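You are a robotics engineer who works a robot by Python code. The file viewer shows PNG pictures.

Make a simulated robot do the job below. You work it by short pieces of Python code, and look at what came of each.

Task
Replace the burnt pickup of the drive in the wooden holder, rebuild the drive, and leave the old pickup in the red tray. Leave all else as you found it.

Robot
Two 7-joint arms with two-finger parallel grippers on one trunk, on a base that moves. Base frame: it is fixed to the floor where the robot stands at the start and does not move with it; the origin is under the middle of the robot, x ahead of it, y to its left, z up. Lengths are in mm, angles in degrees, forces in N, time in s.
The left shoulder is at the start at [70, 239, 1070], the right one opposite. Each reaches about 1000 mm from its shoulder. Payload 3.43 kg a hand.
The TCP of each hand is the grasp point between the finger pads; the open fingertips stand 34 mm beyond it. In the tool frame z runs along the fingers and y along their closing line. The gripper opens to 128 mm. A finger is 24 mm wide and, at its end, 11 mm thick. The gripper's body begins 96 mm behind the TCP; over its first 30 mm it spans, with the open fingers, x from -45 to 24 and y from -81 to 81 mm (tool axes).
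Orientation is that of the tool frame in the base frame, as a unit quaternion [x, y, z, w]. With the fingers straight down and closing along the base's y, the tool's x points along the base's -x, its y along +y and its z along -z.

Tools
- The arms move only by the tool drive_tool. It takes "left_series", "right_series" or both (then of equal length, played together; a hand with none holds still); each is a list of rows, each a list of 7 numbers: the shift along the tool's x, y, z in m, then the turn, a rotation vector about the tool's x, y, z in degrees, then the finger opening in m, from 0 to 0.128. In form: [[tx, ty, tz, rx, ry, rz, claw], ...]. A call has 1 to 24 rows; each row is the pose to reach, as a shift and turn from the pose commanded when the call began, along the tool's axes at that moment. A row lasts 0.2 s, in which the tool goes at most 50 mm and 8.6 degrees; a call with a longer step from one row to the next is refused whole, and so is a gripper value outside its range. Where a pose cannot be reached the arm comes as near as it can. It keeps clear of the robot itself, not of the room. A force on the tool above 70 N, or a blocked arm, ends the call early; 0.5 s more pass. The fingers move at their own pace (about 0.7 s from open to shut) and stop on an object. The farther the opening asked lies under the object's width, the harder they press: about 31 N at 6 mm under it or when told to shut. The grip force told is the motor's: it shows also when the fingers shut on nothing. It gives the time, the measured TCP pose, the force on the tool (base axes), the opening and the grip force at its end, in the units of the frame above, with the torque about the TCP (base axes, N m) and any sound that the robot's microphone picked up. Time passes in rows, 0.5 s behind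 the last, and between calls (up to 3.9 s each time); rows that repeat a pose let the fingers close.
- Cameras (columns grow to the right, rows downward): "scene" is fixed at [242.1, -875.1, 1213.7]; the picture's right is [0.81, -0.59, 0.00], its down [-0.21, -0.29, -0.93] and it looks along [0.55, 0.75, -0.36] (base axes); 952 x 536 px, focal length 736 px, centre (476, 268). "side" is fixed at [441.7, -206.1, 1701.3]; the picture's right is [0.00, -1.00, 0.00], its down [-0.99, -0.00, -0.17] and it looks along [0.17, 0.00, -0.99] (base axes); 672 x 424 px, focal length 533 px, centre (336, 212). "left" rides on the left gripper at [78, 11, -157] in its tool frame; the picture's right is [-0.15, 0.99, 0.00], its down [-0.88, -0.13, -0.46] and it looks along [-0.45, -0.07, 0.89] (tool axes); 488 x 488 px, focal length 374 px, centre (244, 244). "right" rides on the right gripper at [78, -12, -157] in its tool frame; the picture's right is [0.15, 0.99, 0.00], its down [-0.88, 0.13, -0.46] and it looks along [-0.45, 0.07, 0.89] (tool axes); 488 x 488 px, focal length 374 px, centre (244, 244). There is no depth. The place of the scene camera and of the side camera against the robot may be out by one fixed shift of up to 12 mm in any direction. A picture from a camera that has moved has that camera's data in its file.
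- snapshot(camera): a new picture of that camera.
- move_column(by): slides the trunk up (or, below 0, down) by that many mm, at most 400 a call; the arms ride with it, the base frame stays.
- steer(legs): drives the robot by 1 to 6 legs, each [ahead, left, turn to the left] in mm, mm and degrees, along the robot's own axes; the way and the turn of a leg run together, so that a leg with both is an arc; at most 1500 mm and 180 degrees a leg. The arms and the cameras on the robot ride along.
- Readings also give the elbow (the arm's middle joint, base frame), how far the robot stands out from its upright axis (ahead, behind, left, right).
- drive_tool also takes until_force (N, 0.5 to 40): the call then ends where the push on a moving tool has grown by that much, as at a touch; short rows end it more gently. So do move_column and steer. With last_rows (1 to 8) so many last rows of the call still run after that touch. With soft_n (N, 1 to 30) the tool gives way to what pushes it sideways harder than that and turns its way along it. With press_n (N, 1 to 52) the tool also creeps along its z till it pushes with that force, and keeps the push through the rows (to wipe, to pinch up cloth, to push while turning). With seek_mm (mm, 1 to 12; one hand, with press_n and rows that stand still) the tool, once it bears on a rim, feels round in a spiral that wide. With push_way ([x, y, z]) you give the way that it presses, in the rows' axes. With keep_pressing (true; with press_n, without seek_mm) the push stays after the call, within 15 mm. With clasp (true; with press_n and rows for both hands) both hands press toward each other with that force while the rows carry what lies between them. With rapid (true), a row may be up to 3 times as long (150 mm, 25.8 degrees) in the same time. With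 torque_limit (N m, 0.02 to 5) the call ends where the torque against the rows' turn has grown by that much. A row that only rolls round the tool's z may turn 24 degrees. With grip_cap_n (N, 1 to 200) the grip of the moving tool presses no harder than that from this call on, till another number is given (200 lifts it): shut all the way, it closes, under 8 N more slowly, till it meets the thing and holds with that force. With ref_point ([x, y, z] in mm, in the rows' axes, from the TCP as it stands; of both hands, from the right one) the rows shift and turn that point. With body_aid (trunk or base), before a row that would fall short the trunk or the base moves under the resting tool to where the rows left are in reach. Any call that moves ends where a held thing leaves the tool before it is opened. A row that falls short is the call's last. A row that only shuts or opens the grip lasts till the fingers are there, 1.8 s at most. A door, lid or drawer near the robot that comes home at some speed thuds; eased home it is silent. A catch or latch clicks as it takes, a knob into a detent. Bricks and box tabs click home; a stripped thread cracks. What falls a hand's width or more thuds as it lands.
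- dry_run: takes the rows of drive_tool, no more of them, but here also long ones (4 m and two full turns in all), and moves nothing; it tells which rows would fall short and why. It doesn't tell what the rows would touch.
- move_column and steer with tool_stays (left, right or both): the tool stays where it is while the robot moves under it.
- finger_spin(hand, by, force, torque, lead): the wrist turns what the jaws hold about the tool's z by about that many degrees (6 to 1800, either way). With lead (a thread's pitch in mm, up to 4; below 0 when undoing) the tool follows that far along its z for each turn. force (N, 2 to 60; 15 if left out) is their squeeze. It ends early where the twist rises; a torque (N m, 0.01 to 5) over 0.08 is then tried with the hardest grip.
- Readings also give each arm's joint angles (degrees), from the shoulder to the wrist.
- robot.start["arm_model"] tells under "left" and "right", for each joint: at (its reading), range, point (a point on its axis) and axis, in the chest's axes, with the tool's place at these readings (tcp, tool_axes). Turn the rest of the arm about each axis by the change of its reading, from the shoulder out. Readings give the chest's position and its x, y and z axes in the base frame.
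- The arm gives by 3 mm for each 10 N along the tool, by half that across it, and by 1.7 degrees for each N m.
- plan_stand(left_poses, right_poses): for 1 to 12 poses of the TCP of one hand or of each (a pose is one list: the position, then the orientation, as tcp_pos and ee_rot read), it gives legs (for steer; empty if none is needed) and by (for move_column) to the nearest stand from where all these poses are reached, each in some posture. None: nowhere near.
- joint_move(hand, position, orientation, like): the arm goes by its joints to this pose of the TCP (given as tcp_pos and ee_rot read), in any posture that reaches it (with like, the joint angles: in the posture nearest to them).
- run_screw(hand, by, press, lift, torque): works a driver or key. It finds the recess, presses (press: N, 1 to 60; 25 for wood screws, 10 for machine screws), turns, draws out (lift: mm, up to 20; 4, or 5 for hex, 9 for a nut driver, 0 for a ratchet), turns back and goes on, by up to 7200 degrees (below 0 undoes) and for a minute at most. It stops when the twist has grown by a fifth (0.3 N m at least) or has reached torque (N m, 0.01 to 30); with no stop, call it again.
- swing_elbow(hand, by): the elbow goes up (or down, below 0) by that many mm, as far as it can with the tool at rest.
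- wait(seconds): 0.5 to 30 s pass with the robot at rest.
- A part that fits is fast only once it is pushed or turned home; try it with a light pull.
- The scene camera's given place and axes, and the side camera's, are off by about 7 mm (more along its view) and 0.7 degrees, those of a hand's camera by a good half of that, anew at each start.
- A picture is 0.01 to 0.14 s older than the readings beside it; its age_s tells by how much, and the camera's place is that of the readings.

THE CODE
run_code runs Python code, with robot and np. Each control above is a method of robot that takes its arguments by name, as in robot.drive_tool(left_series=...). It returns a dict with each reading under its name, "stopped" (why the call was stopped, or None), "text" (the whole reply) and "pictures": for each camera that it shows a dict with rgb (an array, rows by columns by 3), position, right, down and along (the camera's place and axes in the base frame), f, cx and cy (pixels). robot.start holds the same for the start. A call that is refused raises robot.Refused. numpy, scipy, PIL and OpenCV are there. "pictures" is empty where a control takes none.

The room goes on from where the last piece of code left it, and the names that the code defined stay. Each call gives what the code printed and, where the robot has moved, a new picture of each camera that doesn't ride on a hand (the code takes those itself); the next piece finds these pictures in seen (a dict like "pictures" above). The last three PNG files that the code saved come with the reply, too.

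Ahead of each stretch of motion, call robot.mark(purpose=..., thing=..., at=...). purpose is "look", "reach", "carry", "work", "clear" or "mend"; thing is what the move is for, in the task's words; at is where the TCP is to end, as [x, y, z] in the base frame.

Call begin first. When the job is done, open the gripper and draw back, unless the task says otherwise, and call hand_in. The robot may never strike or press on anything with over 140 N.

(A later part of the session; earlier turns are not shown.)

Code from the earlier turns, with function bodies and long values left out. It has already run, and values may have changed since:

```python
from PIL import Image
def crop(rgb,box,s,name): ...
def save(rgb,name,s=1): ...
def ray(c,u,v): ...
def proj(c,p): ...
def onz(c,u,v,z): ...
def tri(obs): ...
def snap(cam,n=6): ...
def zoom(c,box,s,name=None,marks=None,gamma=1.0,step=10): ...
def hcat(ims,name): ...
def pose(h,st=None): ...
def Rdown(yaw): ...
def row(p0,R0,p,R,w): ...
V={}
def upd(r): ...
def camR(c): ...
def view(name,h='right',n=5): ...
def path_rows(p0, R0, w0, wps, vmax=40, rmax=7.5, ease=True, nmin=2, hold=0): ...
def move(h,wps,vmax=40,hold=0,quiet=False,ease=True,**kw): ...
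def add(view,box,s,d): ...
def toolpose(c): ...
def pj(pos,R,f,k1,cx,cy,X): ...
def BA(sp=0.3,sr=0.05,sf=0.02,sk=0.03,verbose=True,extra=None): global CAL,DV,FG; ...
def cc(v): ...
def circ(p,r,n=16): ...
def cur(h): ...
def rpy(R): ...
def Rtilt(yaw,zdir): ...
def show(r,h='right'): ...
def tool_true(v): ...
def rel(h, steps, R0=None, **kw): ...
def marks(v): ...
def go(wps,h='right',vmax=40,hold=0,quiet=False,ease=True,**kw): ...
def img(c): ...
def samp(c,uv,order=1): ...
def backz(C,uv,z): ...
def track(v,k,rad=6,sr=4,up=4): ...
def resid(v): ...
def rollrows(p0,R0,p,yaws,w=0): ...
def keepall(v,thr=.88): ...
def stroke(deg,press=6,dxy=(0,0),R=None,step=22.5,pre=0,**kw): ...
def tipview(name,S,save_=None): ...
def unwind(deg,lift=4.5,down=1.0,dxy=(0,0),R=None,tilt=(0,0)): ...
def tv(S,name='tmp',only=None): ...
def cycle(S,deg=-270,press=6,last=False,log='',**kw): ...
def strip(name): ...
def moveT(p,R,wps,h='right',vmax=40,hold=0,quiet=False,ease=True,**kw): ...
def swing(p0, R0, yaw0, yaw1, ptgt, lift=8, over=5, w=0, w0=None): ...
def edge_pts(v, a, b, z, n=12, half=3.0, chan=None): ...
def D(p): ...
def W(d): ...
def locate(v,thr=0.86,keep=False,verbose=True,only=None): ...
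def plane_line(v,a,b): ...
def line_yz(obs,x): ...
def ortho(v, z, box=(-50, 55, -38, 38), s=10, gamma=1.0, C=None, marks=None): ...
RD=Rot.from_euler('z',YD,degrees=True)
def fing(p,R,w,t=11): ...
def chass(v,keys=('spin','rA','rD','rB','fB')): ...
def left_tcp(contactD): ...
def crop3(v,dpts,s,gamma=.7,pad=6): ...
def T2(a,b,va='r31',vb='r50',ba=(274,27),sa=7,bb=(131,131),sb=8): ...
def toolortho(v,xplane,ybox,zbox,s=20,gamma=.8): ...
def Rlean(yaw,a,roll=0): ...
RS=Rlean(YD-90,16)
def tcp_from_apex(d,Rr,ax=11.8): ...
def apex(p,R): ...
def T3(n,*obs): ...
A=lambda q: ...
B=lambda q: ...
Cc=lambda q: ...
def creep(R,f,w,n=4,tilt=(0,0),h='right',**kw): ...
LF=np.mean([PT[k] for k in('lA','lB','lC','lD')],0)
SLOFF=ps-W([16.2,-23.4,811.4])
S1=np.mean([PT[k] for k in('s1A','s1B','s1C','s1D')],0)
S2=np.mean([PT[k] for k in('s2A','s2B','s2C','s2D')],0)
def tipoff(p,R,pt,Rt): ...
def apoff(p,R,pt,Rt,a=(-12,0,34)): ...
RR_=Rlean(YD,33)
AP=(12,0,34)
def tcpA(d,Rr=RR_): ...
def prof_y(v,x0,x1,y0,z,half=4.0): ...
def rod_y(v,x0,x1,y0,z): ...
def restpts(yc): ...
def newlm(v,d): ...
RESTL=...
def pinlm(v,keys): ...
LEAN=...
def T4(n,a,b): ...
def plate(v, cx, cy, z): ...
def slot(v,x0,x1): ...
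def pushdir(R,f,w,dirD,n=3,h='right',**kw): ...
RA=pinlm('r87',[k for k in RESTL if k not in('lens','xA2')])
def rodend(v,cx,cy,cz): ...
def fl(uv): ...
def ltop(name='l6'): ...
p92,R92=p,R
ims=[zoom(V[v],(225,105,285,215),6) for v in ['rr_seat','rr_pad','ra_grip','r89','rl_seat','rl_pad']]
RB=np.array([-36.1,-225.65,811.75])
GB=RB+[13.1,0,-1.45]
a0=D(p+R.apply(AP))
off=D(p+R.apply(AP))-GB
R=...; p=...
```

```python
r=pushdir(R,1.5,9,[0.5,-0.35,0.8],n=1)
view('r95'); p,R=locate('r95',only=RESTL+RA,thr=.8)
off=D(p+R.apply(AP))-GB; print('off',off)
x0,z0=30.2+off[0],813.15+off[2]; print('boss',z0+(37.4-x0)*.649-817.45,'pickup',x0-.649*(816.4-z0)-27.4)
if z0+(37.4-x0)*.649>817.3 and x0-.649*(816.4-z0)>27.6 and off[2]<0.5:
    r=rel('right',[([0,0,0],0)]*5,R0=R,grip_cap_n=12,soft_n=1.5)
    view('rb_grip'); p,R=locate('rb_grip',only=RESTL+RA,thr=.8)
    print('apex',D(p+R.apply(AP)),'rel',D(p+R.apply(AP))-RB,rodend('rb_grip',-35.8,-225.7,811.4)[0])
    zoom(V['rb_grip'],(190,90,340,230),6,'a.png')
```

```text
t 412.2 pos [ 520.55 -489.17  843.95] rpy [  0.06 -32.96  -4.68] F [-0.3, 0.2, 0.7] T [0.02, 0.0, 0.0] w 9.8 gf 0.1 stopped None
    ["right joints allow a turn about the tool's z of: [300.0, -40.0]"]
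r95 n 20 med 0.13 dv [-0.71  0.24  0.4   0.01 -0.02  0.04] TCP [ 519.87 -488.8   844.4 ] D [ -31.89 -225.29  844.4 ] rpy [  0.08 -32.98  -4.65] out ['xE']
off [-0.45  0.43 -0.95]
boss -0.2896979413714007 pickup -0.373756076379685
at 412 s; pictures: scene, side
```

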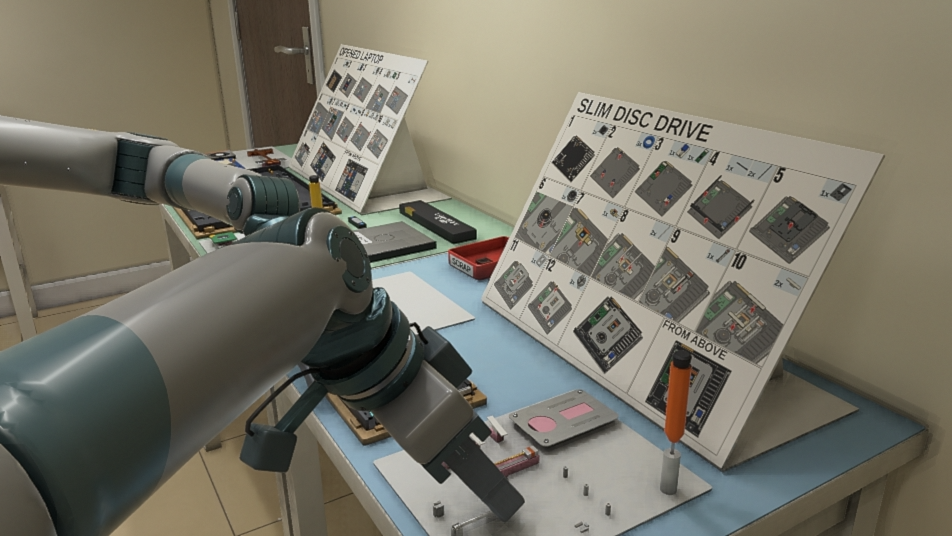

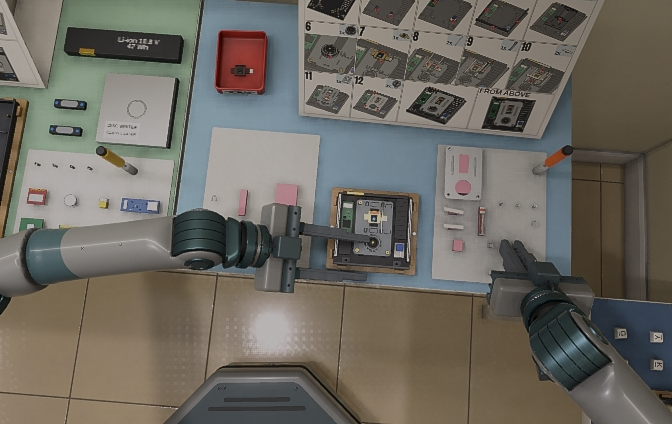

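```python
d=RD.apply([0.55,-0.4,0.9])
r=rel('right',[(d,9)],R0=R)
view('r95'); p,R=locate('r95',only=RESTL+RA,thr=.8)
off=D(p+R.apply(AP))-GB; print('off',off)
x0,z0=30.2+off[0],813.15+off[2]; print('boss',z0+(37.4-x0)*.649-817.45,'pickup',x0-.649*(816.4-z0)-27.4)
if z0+(37.4-x0)*.649>817.3 and x0-.649*(816.4-z0)>27.6 and off[2]<0.5:
    r=rel('right',[([0,0,0],0)]*5,R0=R,grip_cap_n=12,soft_n=1.5)
    view('rb_grip'); p,R=locate('rb_grip',only=RESTL+RA,thr=.8)
    print('apex',D(p+R.apply(AP)),'rel',D(p+R.apply(AP))-RB,rodend('rb_grip',-35.8,-225.7,811.4)[0])
    zoom(V['rb_grip'],(190,90,340,230),6,'a.png')
```

```text
t 412.9 pos [ 520.36 -489.88  845.6 ] rpy [  0.16 -32.9   -4.86] F [-0.7, -0.6, 0.4] T [0.03, -0.01, 0.0] w 9.8 gf 0.1 stopped None
    ["right joints allow a turn about the tool's z of: [300.0, -40.0]"]
r95 n 19 med 0.26 dv [ 0.42  0.37  0.51 -0.   -0.06  0.16] TCP [ 520.88 -489.1   846.27] D [ -30.86 -225.51  846.27] rpy [  0.16 -32.96  -4.71] out []
off [0.57 0.25 0.92]
boss 0.9184722263654521 pickup 1.859539832813084
at 413 s; pictures: scene, side
```

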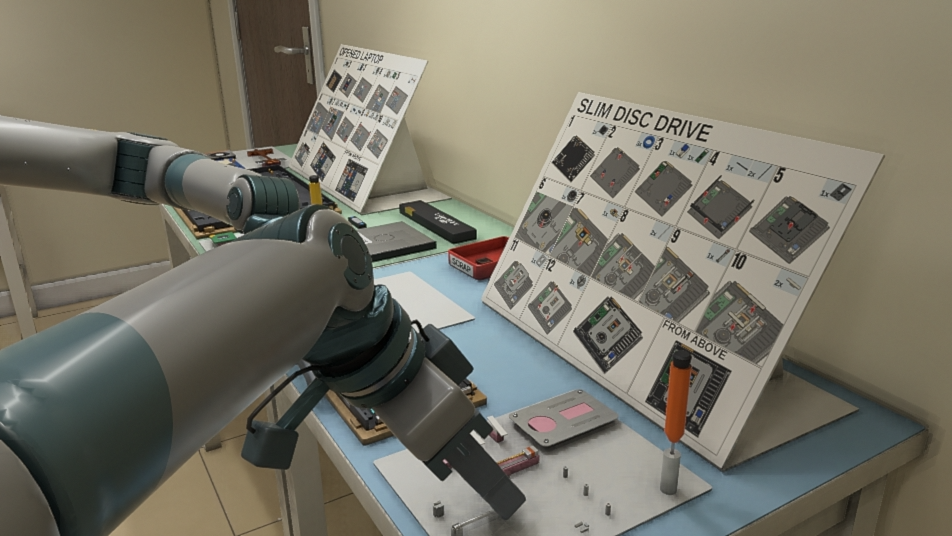

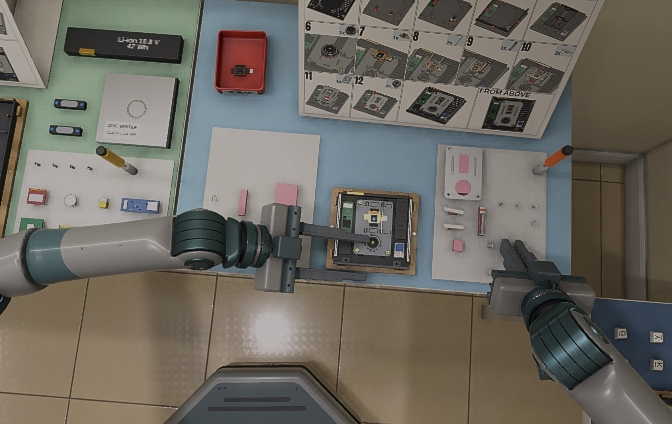

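```python
r=creep(R,2.3,9,n=1,tilt=(-0.35,-0.15))
view('r95'); p,R=locate('r95',only=RESTL+RA,thr=.8)
off=D(p+R.apply(AP))-GB; print('off',off)
x0,z0=30.2+off[0],813.15+off[2]; print('boss',z0+(37.4-x0)*.649-817.45,'pickup',x0-.649*(816.4-z0)-27.4)
if z0+(37.4-x0)*.649>817.1 and x0-.649*(816.4-z0)>27.5 and off[2]<0.55:
    r=rel('right',[([0,0,0],0)]*5,R0=R,grip_cap_n=12,soft_n=1.5)
    view('rb_grip'); p,R=locate('rb_grip',only=RESTL+RA,thr=.8)
    print('apex',D(p+R.apply(AP)),'rel',D(p+R.apply(AP))-RB,rodend('rb_grip',-35.8,-225.7,811.4)[0])
    zoom(V['rb_grip'],(190,90,340,230),6,'a.png')
```

```text
t 413.3 pos [ 520.69 -490.24  845.25] rpy [  0.16 -32.92  -4.85] F [-0.6, -0.3, -0.2] T [0.02, 0.02, -0.03] w 9.8 gf 0.1 stopped None
    ["right joints allow a turn about the tool's z of: [300.0, -40.0]"]
r95 n 19 med 0.19 dv [ 0.32  0.48  0.49 -0.   -0.09  0.15] TCP [ 521.16 -489.38  845.98] D [ -30.56 -225.76  845.98] rpy [  0.16 -33.01  -4.7 ] out []
off [0.9  0.   0.63]
boss 0.4173515804990302 pickup 1.9967082668789509
at 413 s; pictures: scene, side
```

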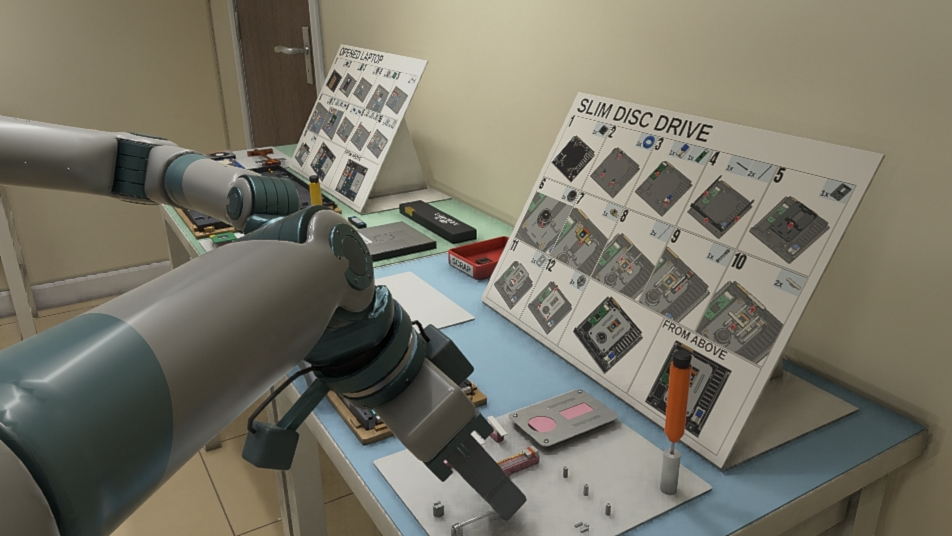

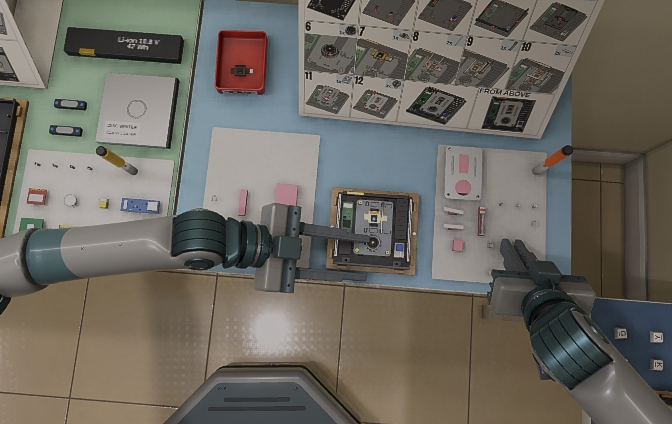

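```python
r=rel('right',[([0,0,0],0)]*5,R0=R,grip_cap_n=12,soft_n=1.5)
view('rb_grip'); p,R=locate('rb_grip',only=RESTL+RA,thr=.8)
print('apex',D(p+R.apply(AP)),'rel',D(p+R.apply(AP))-RB,rodend('rb_grip',-35.8,-225.7,811.4)[0])
zoom(V['rb_grip'],(190,90,340,230),6,'a.png')
```

```text
t 414.7 pos [ 520.41 -490.19  844.85] rpy [  0.24 -32.8   -4.92] F [-1.1, 0.8, 0.2] T [0.01, 0.0, 0.01] w 1.8 gf 13.6 stopped None
    ["right joints allow a turn about the tool's z of: [300.0, -40.0]"]
rb_grip n 20 med 0.19 dv [ 0.39  0.39  0.27  0.   -0.09  0.13] TCP [ 520.95 -489.44  845.37] D [ -30.76 -225.84  845.37] rpy [  0.25 -32.89  -4.79] out ['xE']
apex [ -22.37 -225.69  810.31] rel [13.73 -0.04 -1.44] -24.6
at 415 s; pictures: scene, side, a.png
```

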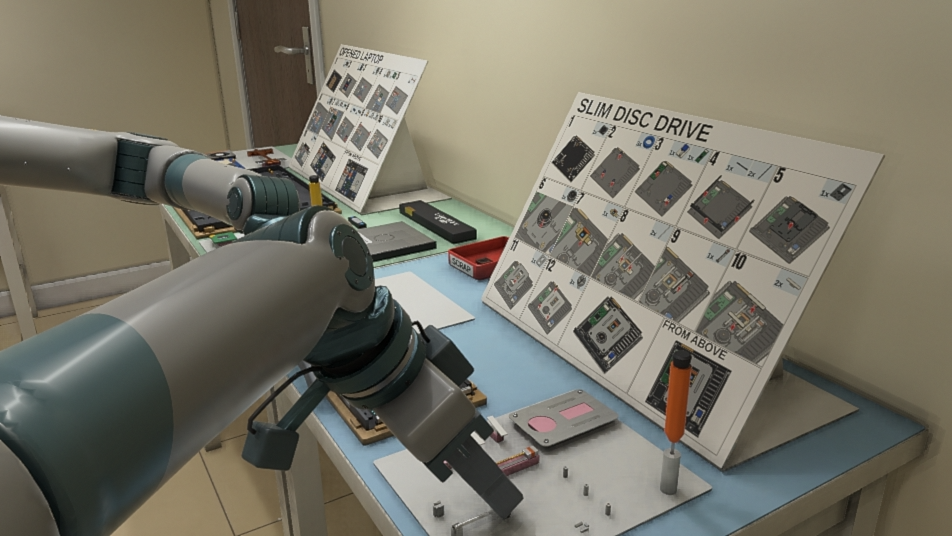

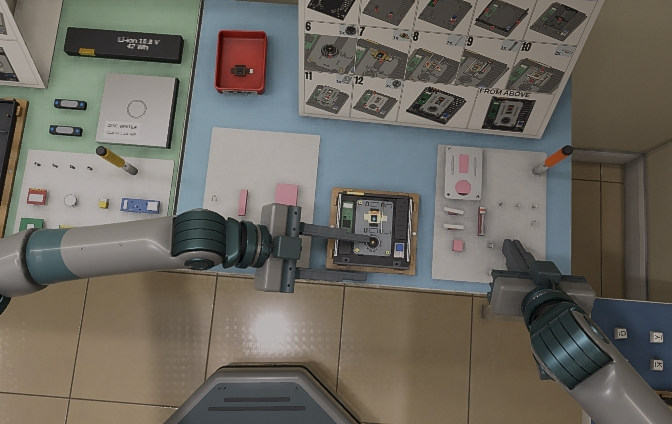

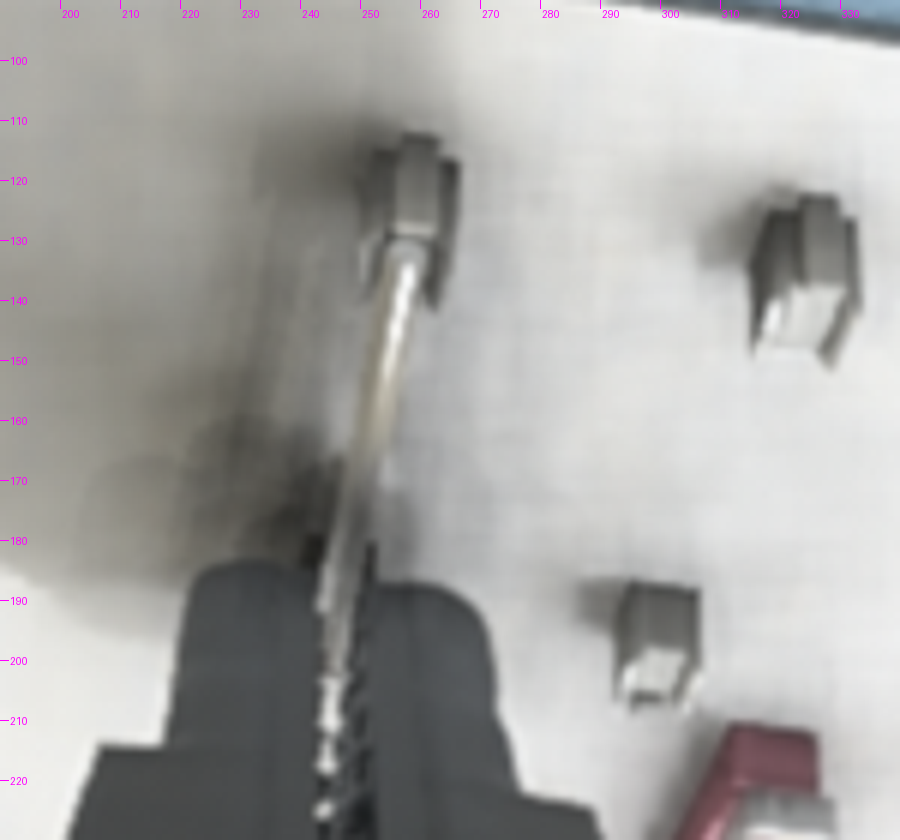

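```python
RO2=D(p+R.apply(AP))-RB
SL=np.array([17.1,12.8,814.6])+RO2
robot.mark(purpose='carry',thing='second guide rod',at=[float(x) for x in tcpA(SL)])
a0=D(p+R.apply(AP))
r=moveT(p,R,[(tcpA(a0+[0,0,8]),R,0,5),(tcpA(a0+[4,6,30]),RR_,0,15),(tcpA(SL+[0,-28,27]),RR_,0,32),(tcpA(SL+[0.3,0,17]),RR_,0,18),(tcpA(SL+[0.2,0,6.5]),RR_,0,6)],hold=1)
view('r96'); p,R=locate('r96',only=LEAN,thr=.8)
print('apex',D(p+R.apply(AP)),'off',D(p+R.apply(AP))-SL)
C=cc('r96')
ap=D(p+R.apply(AP))
mk=[proj(C,W(ap-RO2+[dx,0,0])) for dx in(-25,-12,0)]
zoom(V['r96'],(170,80,320,230),6,'a.png',marks=mk)
vl=view('l6','left',8); zoom(vl['f32'][::-1,::-1],(60,270,195,335),10,'b.png')
```

```text
t 418.2 pos [ 594.16 -255.46  853.64] rpy [ -0.07 -33.5   -4.74] F [-0.1, -0.1, 0.1] T [-0.02, 0.03, 0.04] w 1.8 gf 13.5 stopped None
    ["right joints allow a turn about the tool's z of: [290.0, -80.0]"]
r96 n 12 med 0.26 dv [ 0.86 -0.32 -0.04 -0.08  0.   -0.01] TCP [ 595.02 -255.94  853.59] D [ 23.42  13.06 853.59] rpy [ -0.17 -33.5   -4.7 ] out []
apex [ 32.18  12.98 818.62] off [1.35 0.22 5.46]
at 418 s; pictures: scene, side, a.png, b.png
```

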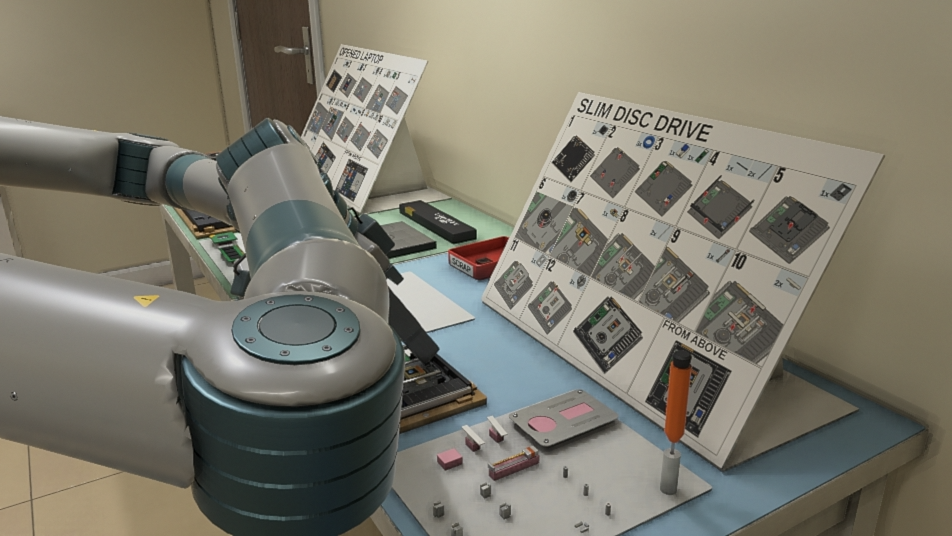

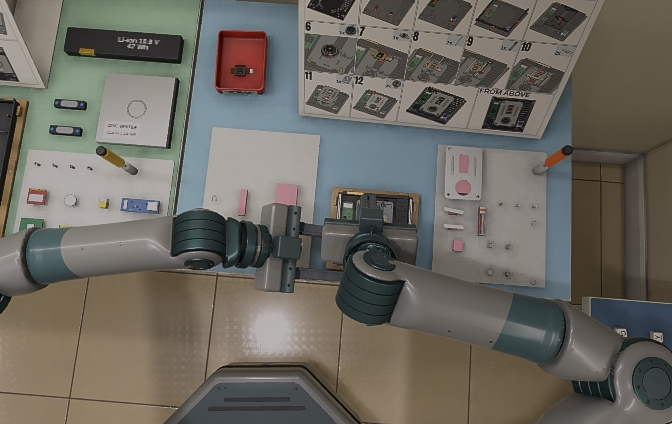

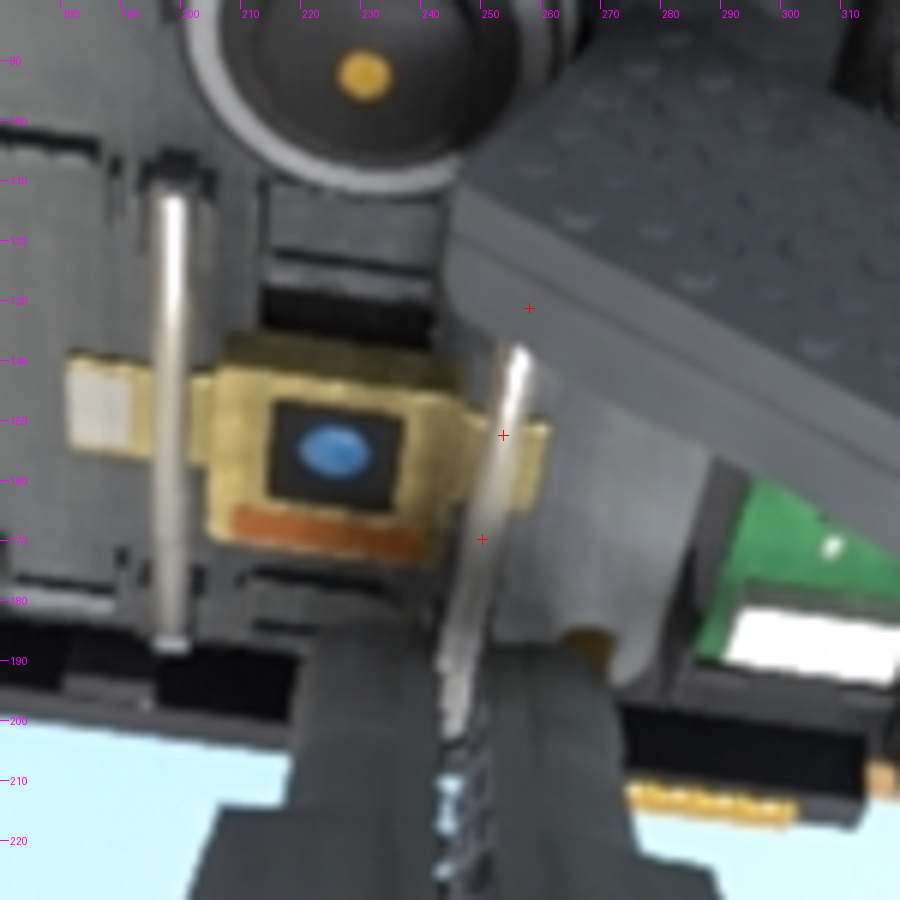

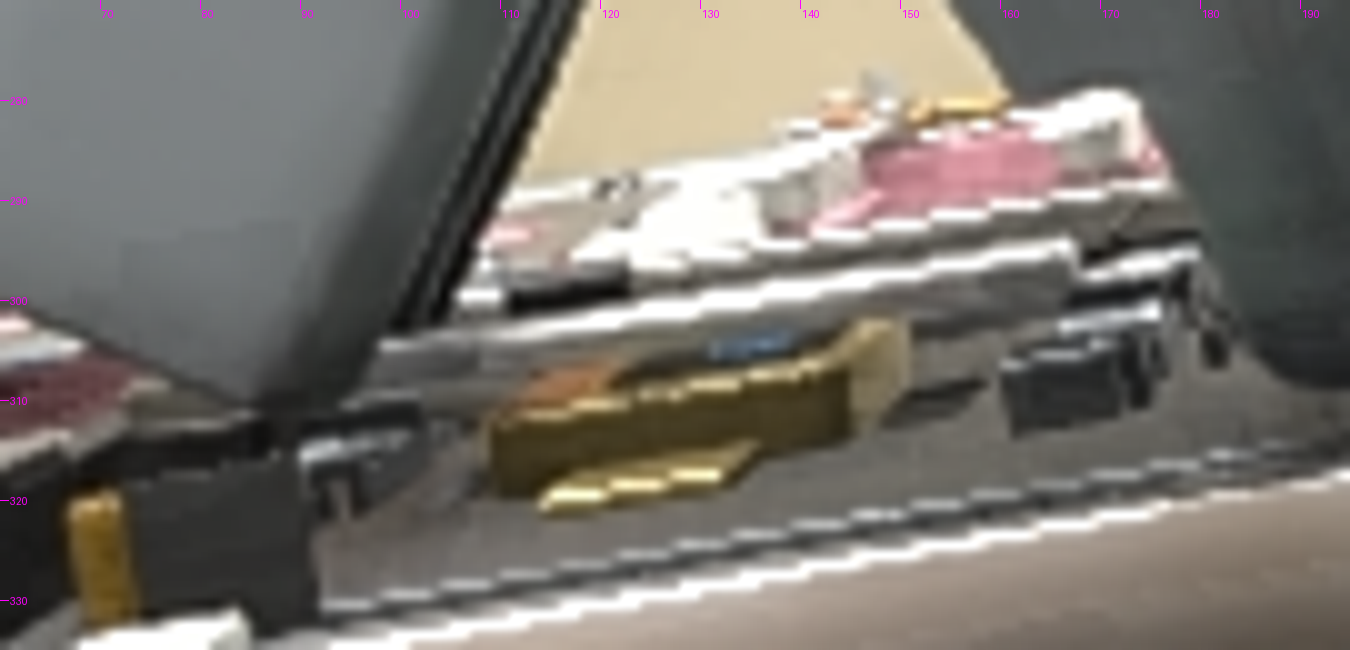

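```python
r=creep(R,3,0,n=3,tilt=(-0.38,-0.06))
view('r97'); p,R=locate('r97',only=LEAN,thr=.8)
print('apex',D(p+R.apply(AP)),'off',D(p+R.apply(AP))-SL)
vl=view('l6','left',8); zoom(vl['f32'][::-1,::-1],(60,270,195,335),10,'b.png')
```

```text
t 419.2 pos [ 592.95 -256.26  849.57] rpy [ -0.08 -33.36  -4.78] F [-0.6, -0.1, 0.2] T [0.0, 0.03, 0.03] w 1.8 gf 13.8 stopped None
    ["right joints allow a turn about the tool's z of: [300.0, -80.0]"]
r97 n 13 med 0.29 dv [ 0.6  -0.4   0.8  -0.06 -0.02  0.02] TCP [ 593.59 -256.71  850.44] D [ 22.06  12.17 850.44] rpy [ -0.15 -33.39  -4.72] out ['yD_r68']
apex [ 30.74  12.1  815.44] off [-0.09 -0.66  2.29]
at 419 s; pictures: scene, side, b.png
```

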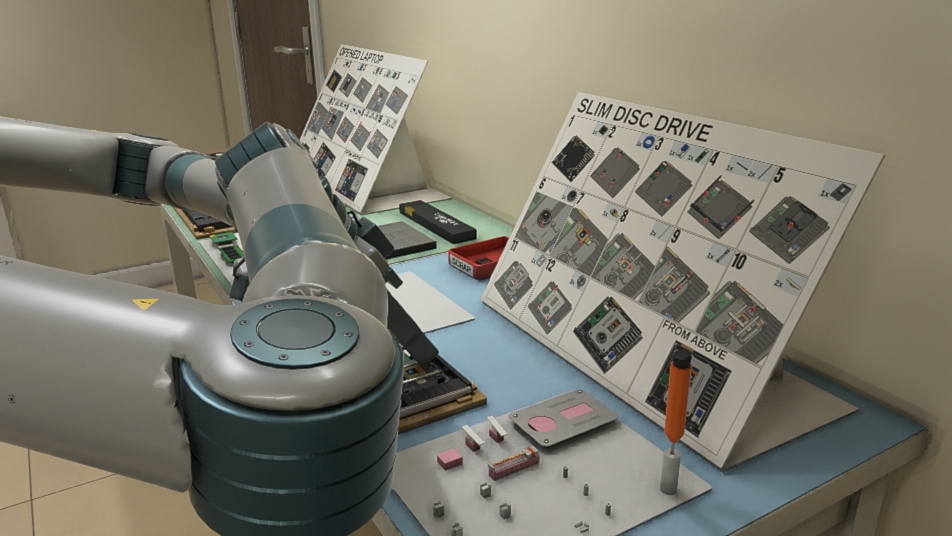

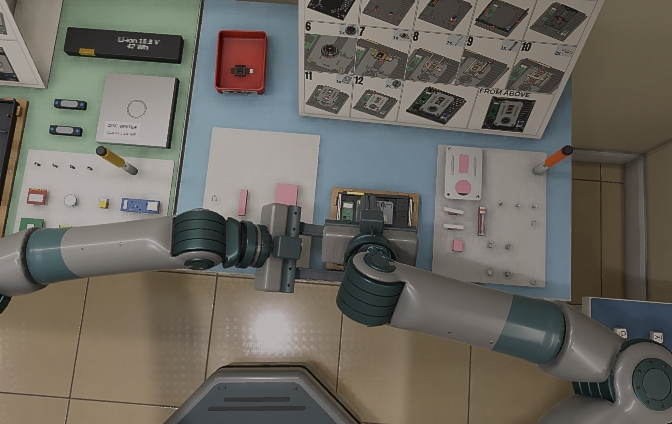

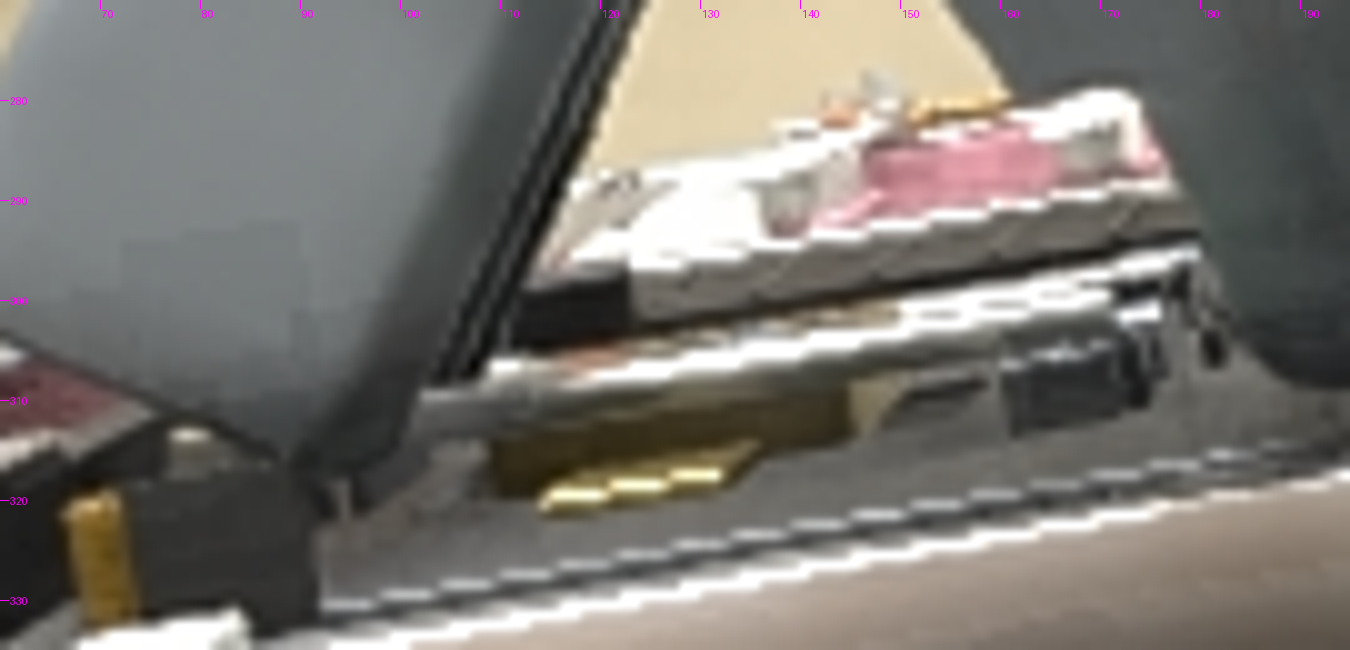

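```python
r=creep(R,3,0,n=3,tilt=(0.1,0.36))
view('r98'); p,R=locate('r98',only=LEAN,thr=.8)
print('apex',D(p+R.apply(AP)),'off',D(p+R.apply(AP))-SL,rod_y('r98',4,9,12.8,814.6),rod_y('r98',20,26,12.8,814.6)); print(plate('r98',15.4,.3,816.4))
vl=view('l6','left',8); zoom(vl['f32'][::-1,::-1],(60,270,195,335),10,'b.png')
a=zoom(V['r98'],(180,100,290,220),6); b=zoom(V['rl_seat'],(180,100,290,220),6); hcat([a,b],'a.png')
```

```text
t 420.0 pos [ 592.86 -255.82  848.83] rpy [ -0.29 -33.32  -4.7 ] F [-1.2, -1.1, 1.4] T [0.0, 0.07, -0.02] w 1.8 gf 13.6 stopped None
    ["right joints allow a turn about the tool's z of: [300.0, -80.0]"]
r98 n 14 med 0.3 dv [ 0.73  0.17 -0.6  -0.02  0.02 -0.01] TCP [ 593.56 -255.7   848.18] D [ 21.94  13.18 848.18] rpy [ -0.31 -33.3   -4.69] out ['yD_r68', 'zk1']
apex [ 30.58  13.01 813.18] off [-0.25  0.25  0.02] (np.float64(13.6), np.float64(2.0)) (np.float64(10.88), np.float64(-1.05))
(array([ 15.5 ,   0.25, 816.4 ]), np.float64(-0.11018499119801471), (np.float64(11.817583930202971), np.float64(10.66296609598432)))
at 420 s; pictures: scene, side, b.png, a.png
```

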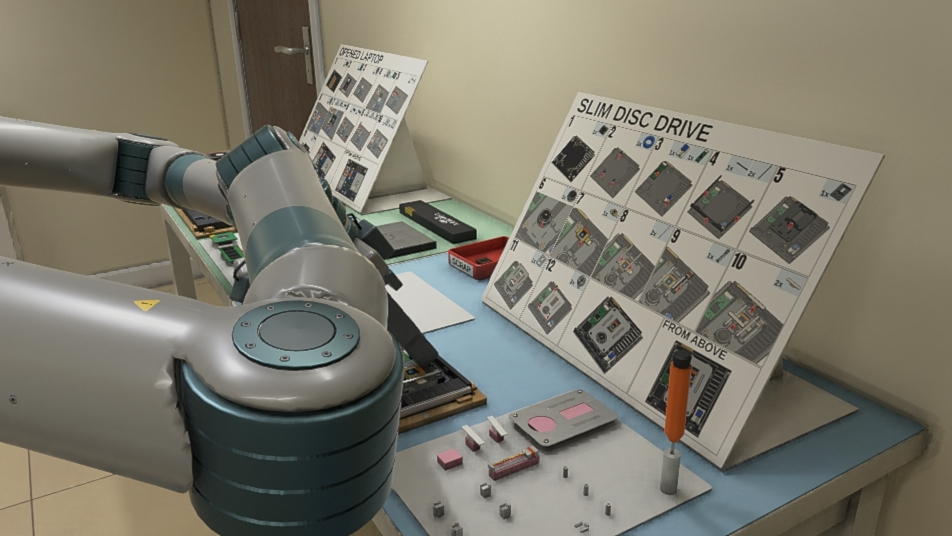

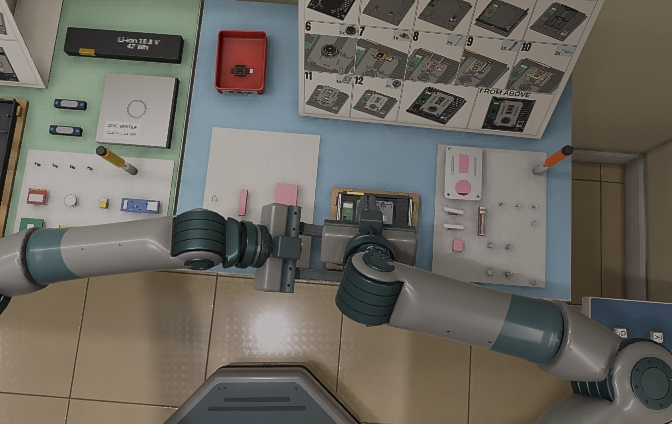

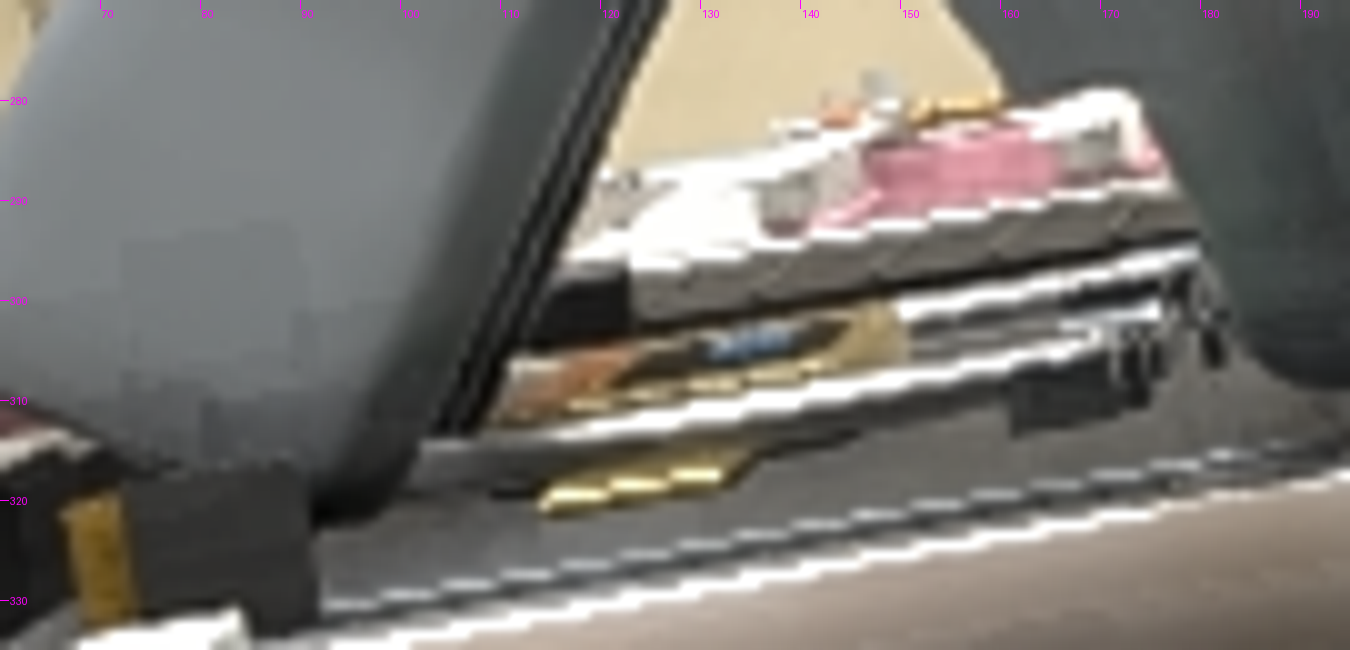

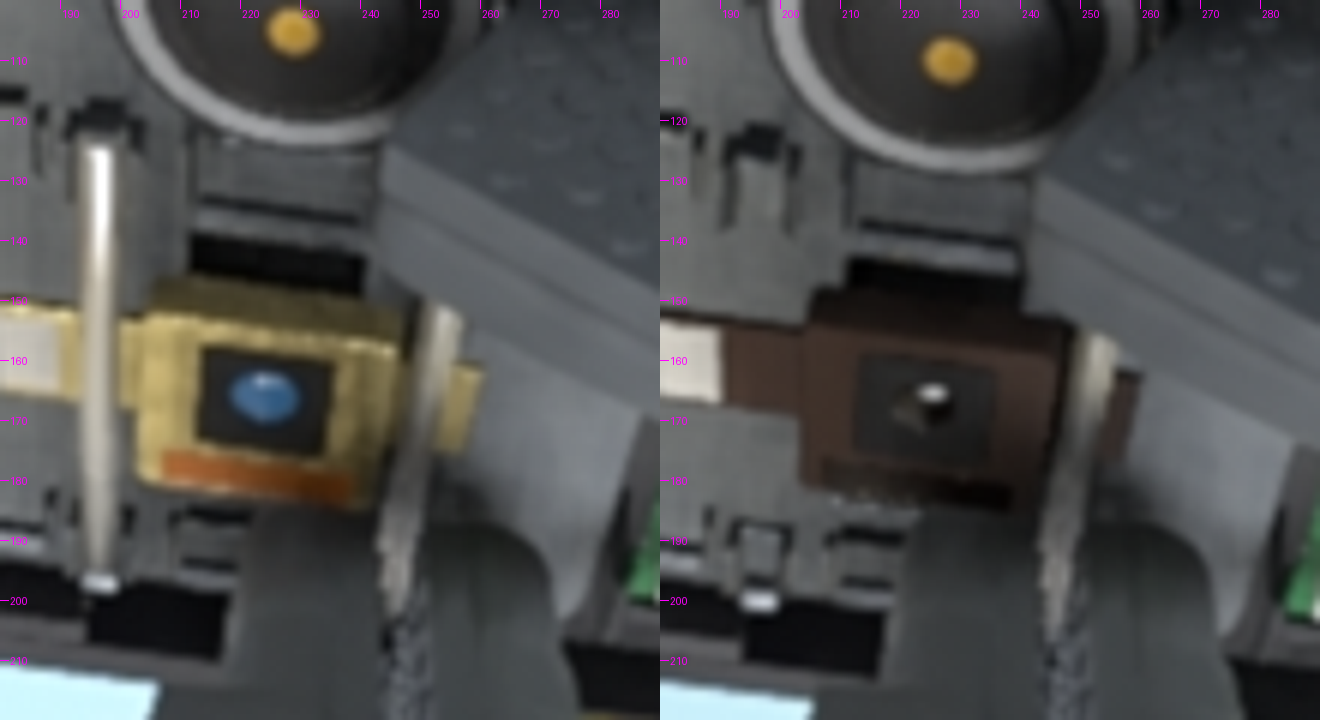

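```python
p98,R98=p,R
for v in ['r54','r55','sl_seat','r56','r57','sl_pad','sl_rel']:
    pp,Rr=tool_true(v); print(v,np.round(D(pp),2),rpy(Rr),'apex',np.round(D(pp+Rr.apply(AP)),2),np.round(D(pp+Rr.apply([-12,0,34])),2),V[v]['w'])
print(SLOFF,LF,S1,S2,rpy(RS))
ims=[Image.fromarray(np.clip(V[v]['f32'],0,255).astype(np.uint8)).crop((60,0,440,330)).resize((760,660),Image.BICUBIC) for v in ['sl_seat','sl_pad']]
hcat(ims,'a.png')
ims=[zoom(V[v],(160,140,340,240),6) for v in ['sl_seat','sl_pad','sl_rel']]
o=Image.new('RGB',(ims[0].width,ims[0].height*3)); [o.paste(im,(0,i*im.height)) for i,im in enumerate(ims)]; o.save('b.png')
ortho('r32',816,box=(-20,56,-38,38),s=12).save('c.png')
```

```text
r54 [ 15.73 -26.87 852.51] [  0.58 -15.98 -94.72] apex [ 16.07 -24.7  816.52] [ 16.12 -47.77 823.13] 50.4
r55 [ 15.52 -27.24 850.37] [  0.15 -16.13 -95.16] apex [ 15.62 -25.16 814.37] [ 15.48 -48.22 821.04] 49.3
sl_seat [ 15.96 -27.04 850.58] [  0.2  -16.27 -94.72] apex [ 16.07 -25.04 814.58] [ 16.11 -48.08 821.3 ] 47.2
r56 [ 16.33 -27.8  857.67] [  0.08 -16.22 -94.64] apex [ 16.37 -25.77 821.67] [ 16.44 -48.81 828.38] 47.2
r57 [  24.05 -183.89  854.23] [ -0.25 -15.85 -95.15] apex [  23.91 -181.63  818.25] [  23.78 -204.71  824.8 ] 47.2
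sl_pad [  25.57 -182.78  848.48] [ -0.1  -15.82 -95.13] apex [  25.52 -180.5   812.5 ] [  25.4  -203.6   819.04] 47.2
sl_rel [  25.98 -183.36  848.13] [ -0.15 -15.79 -95.14] apex [  25.9  -181.07  812.14] [  25.77 -204.16  818.67] 53.1
[-0.55 -3.6  39.18] [ 581.29 -448.25  809.4 ] [ 571.42 -399.2   809.4 ] [ 597.25 -401.52  809.4 ] [  0.   -16.   -94.82]
at 420 s; pictures: a.png, b.png, c.png
```

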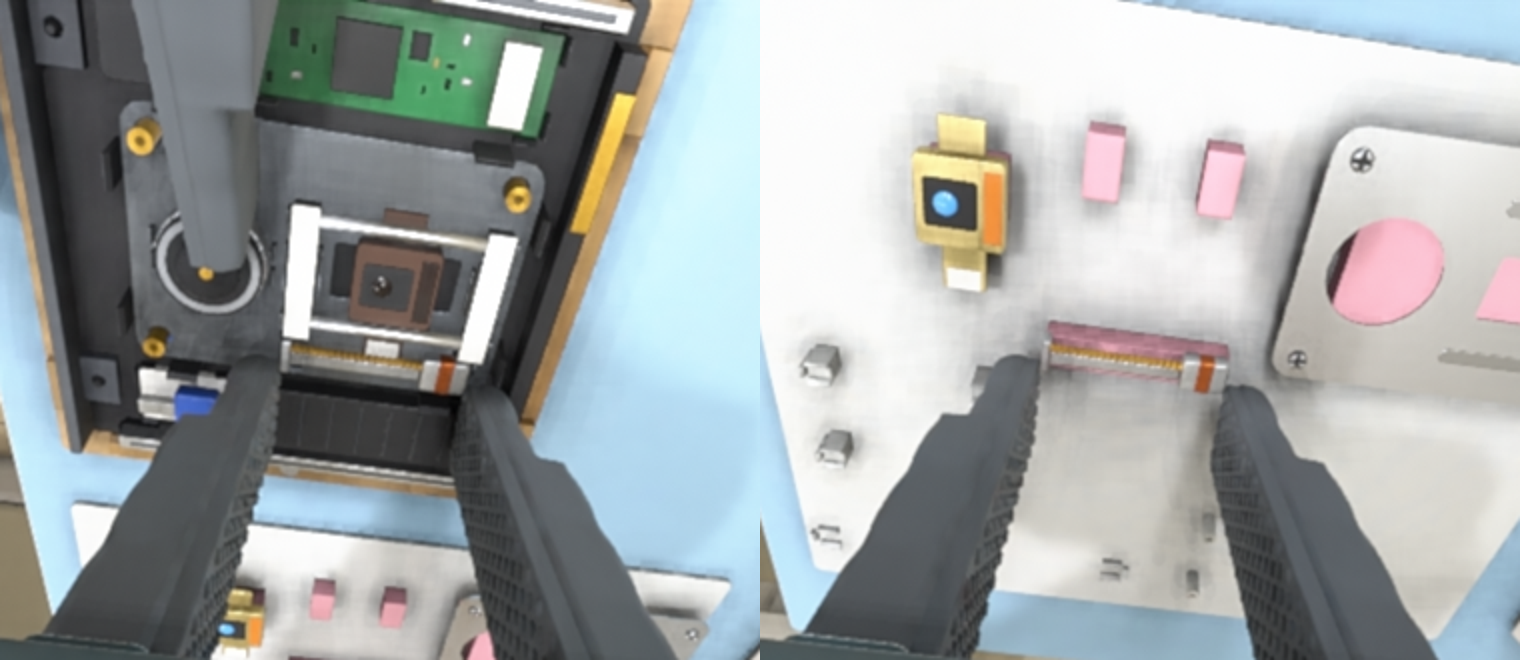

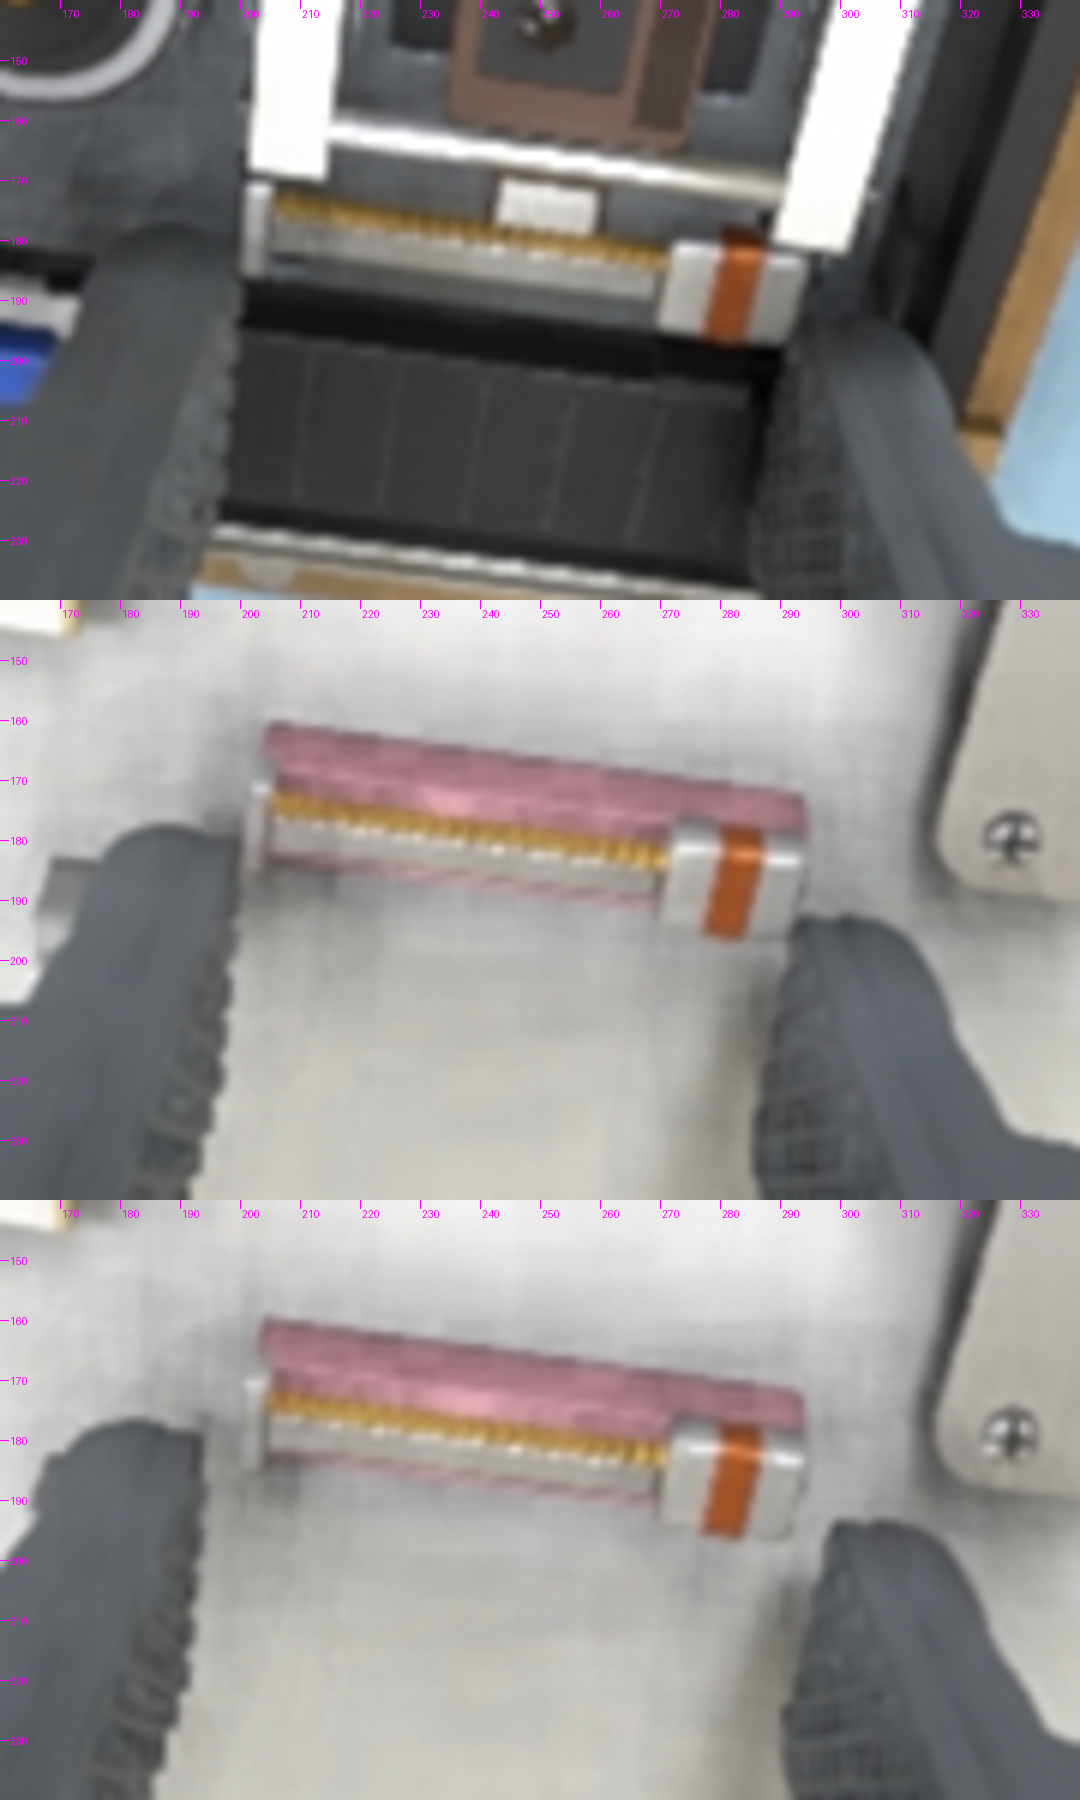

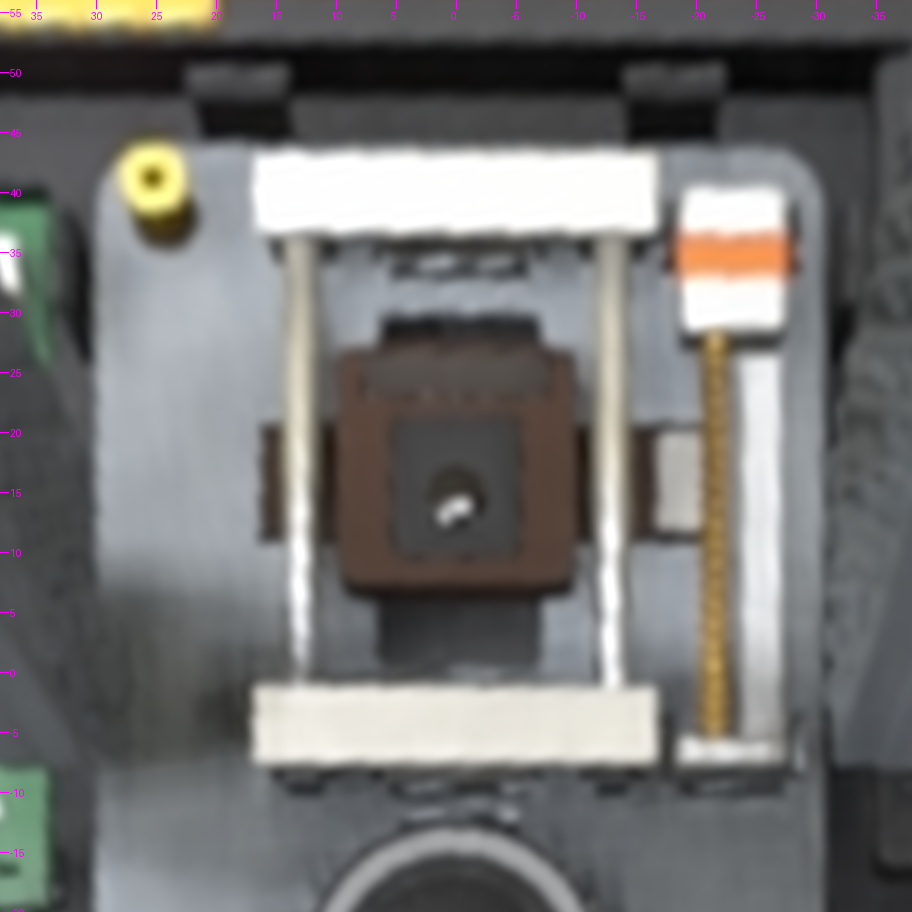

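```python
p,R=p98,R98
pS,RSp=tool_true('sl_pad')
a0=D(p+R.apply(AP))
robot.mark(purpose='clear',thing='second guide rod',at=[float(x) for x in tcpA(a0+[0,0,9])])
r=rel('right',[([0,0,0.3],6),([0,0,1.0],7.5),([0,0,4],7.5),([0,0,10],7.5)],R0=R)
view('r99'); p,R=locate('r99',only=LEAN,thr=.8)
print(plate('r99',15.4,.3,816.4),rod_y('r99',4,9,12.8,814.6),rod_y('r99',20,26,12.8,814.6),rod_y('r99',28,34,12.8,814.6))
vl=view('l6','left',8); zoom(vl['f32'][::-1,::-1],(60,270,195,335),10,'b.png')
zoom(V['r99'],(170,80,300,220),6,'a.png')
```

```text
t 421.3 pos [ 592.47 -255.01  856.38] rpy [ -0.3  -33.26  -4.76] F [0.5, 1.2, -0.4] T [-0.02, 0.02, 0.0] w 6.4 gf 0.1 stopped None
    ["right joints allow a turn about the tool's z of: [290.0, -80.0]"]
r99 n 12 med 0.15 dv [ 1.08  0.18  0.69 -0.01 -0.02 -0.05] TCP [ 593.58 -254.97  857.13] D [ 21.9   13.91 857.13] rpy [ -0.31 -33.28  -4.81] out []
(array([ 15.4 ,   0.19, 816.4 ]), np.float64(-0.021745498177243774), (np.float64(11.758100417648782), np.float64(10.61745217884119))) (np.float64(13.5), np.float64(2.0)) (np.float64(13.18), np.float64(2.45)) (np.float64(12.9), np.float64(3.2))
at 421 s; pictures: scene, side, b.png, a.png
```

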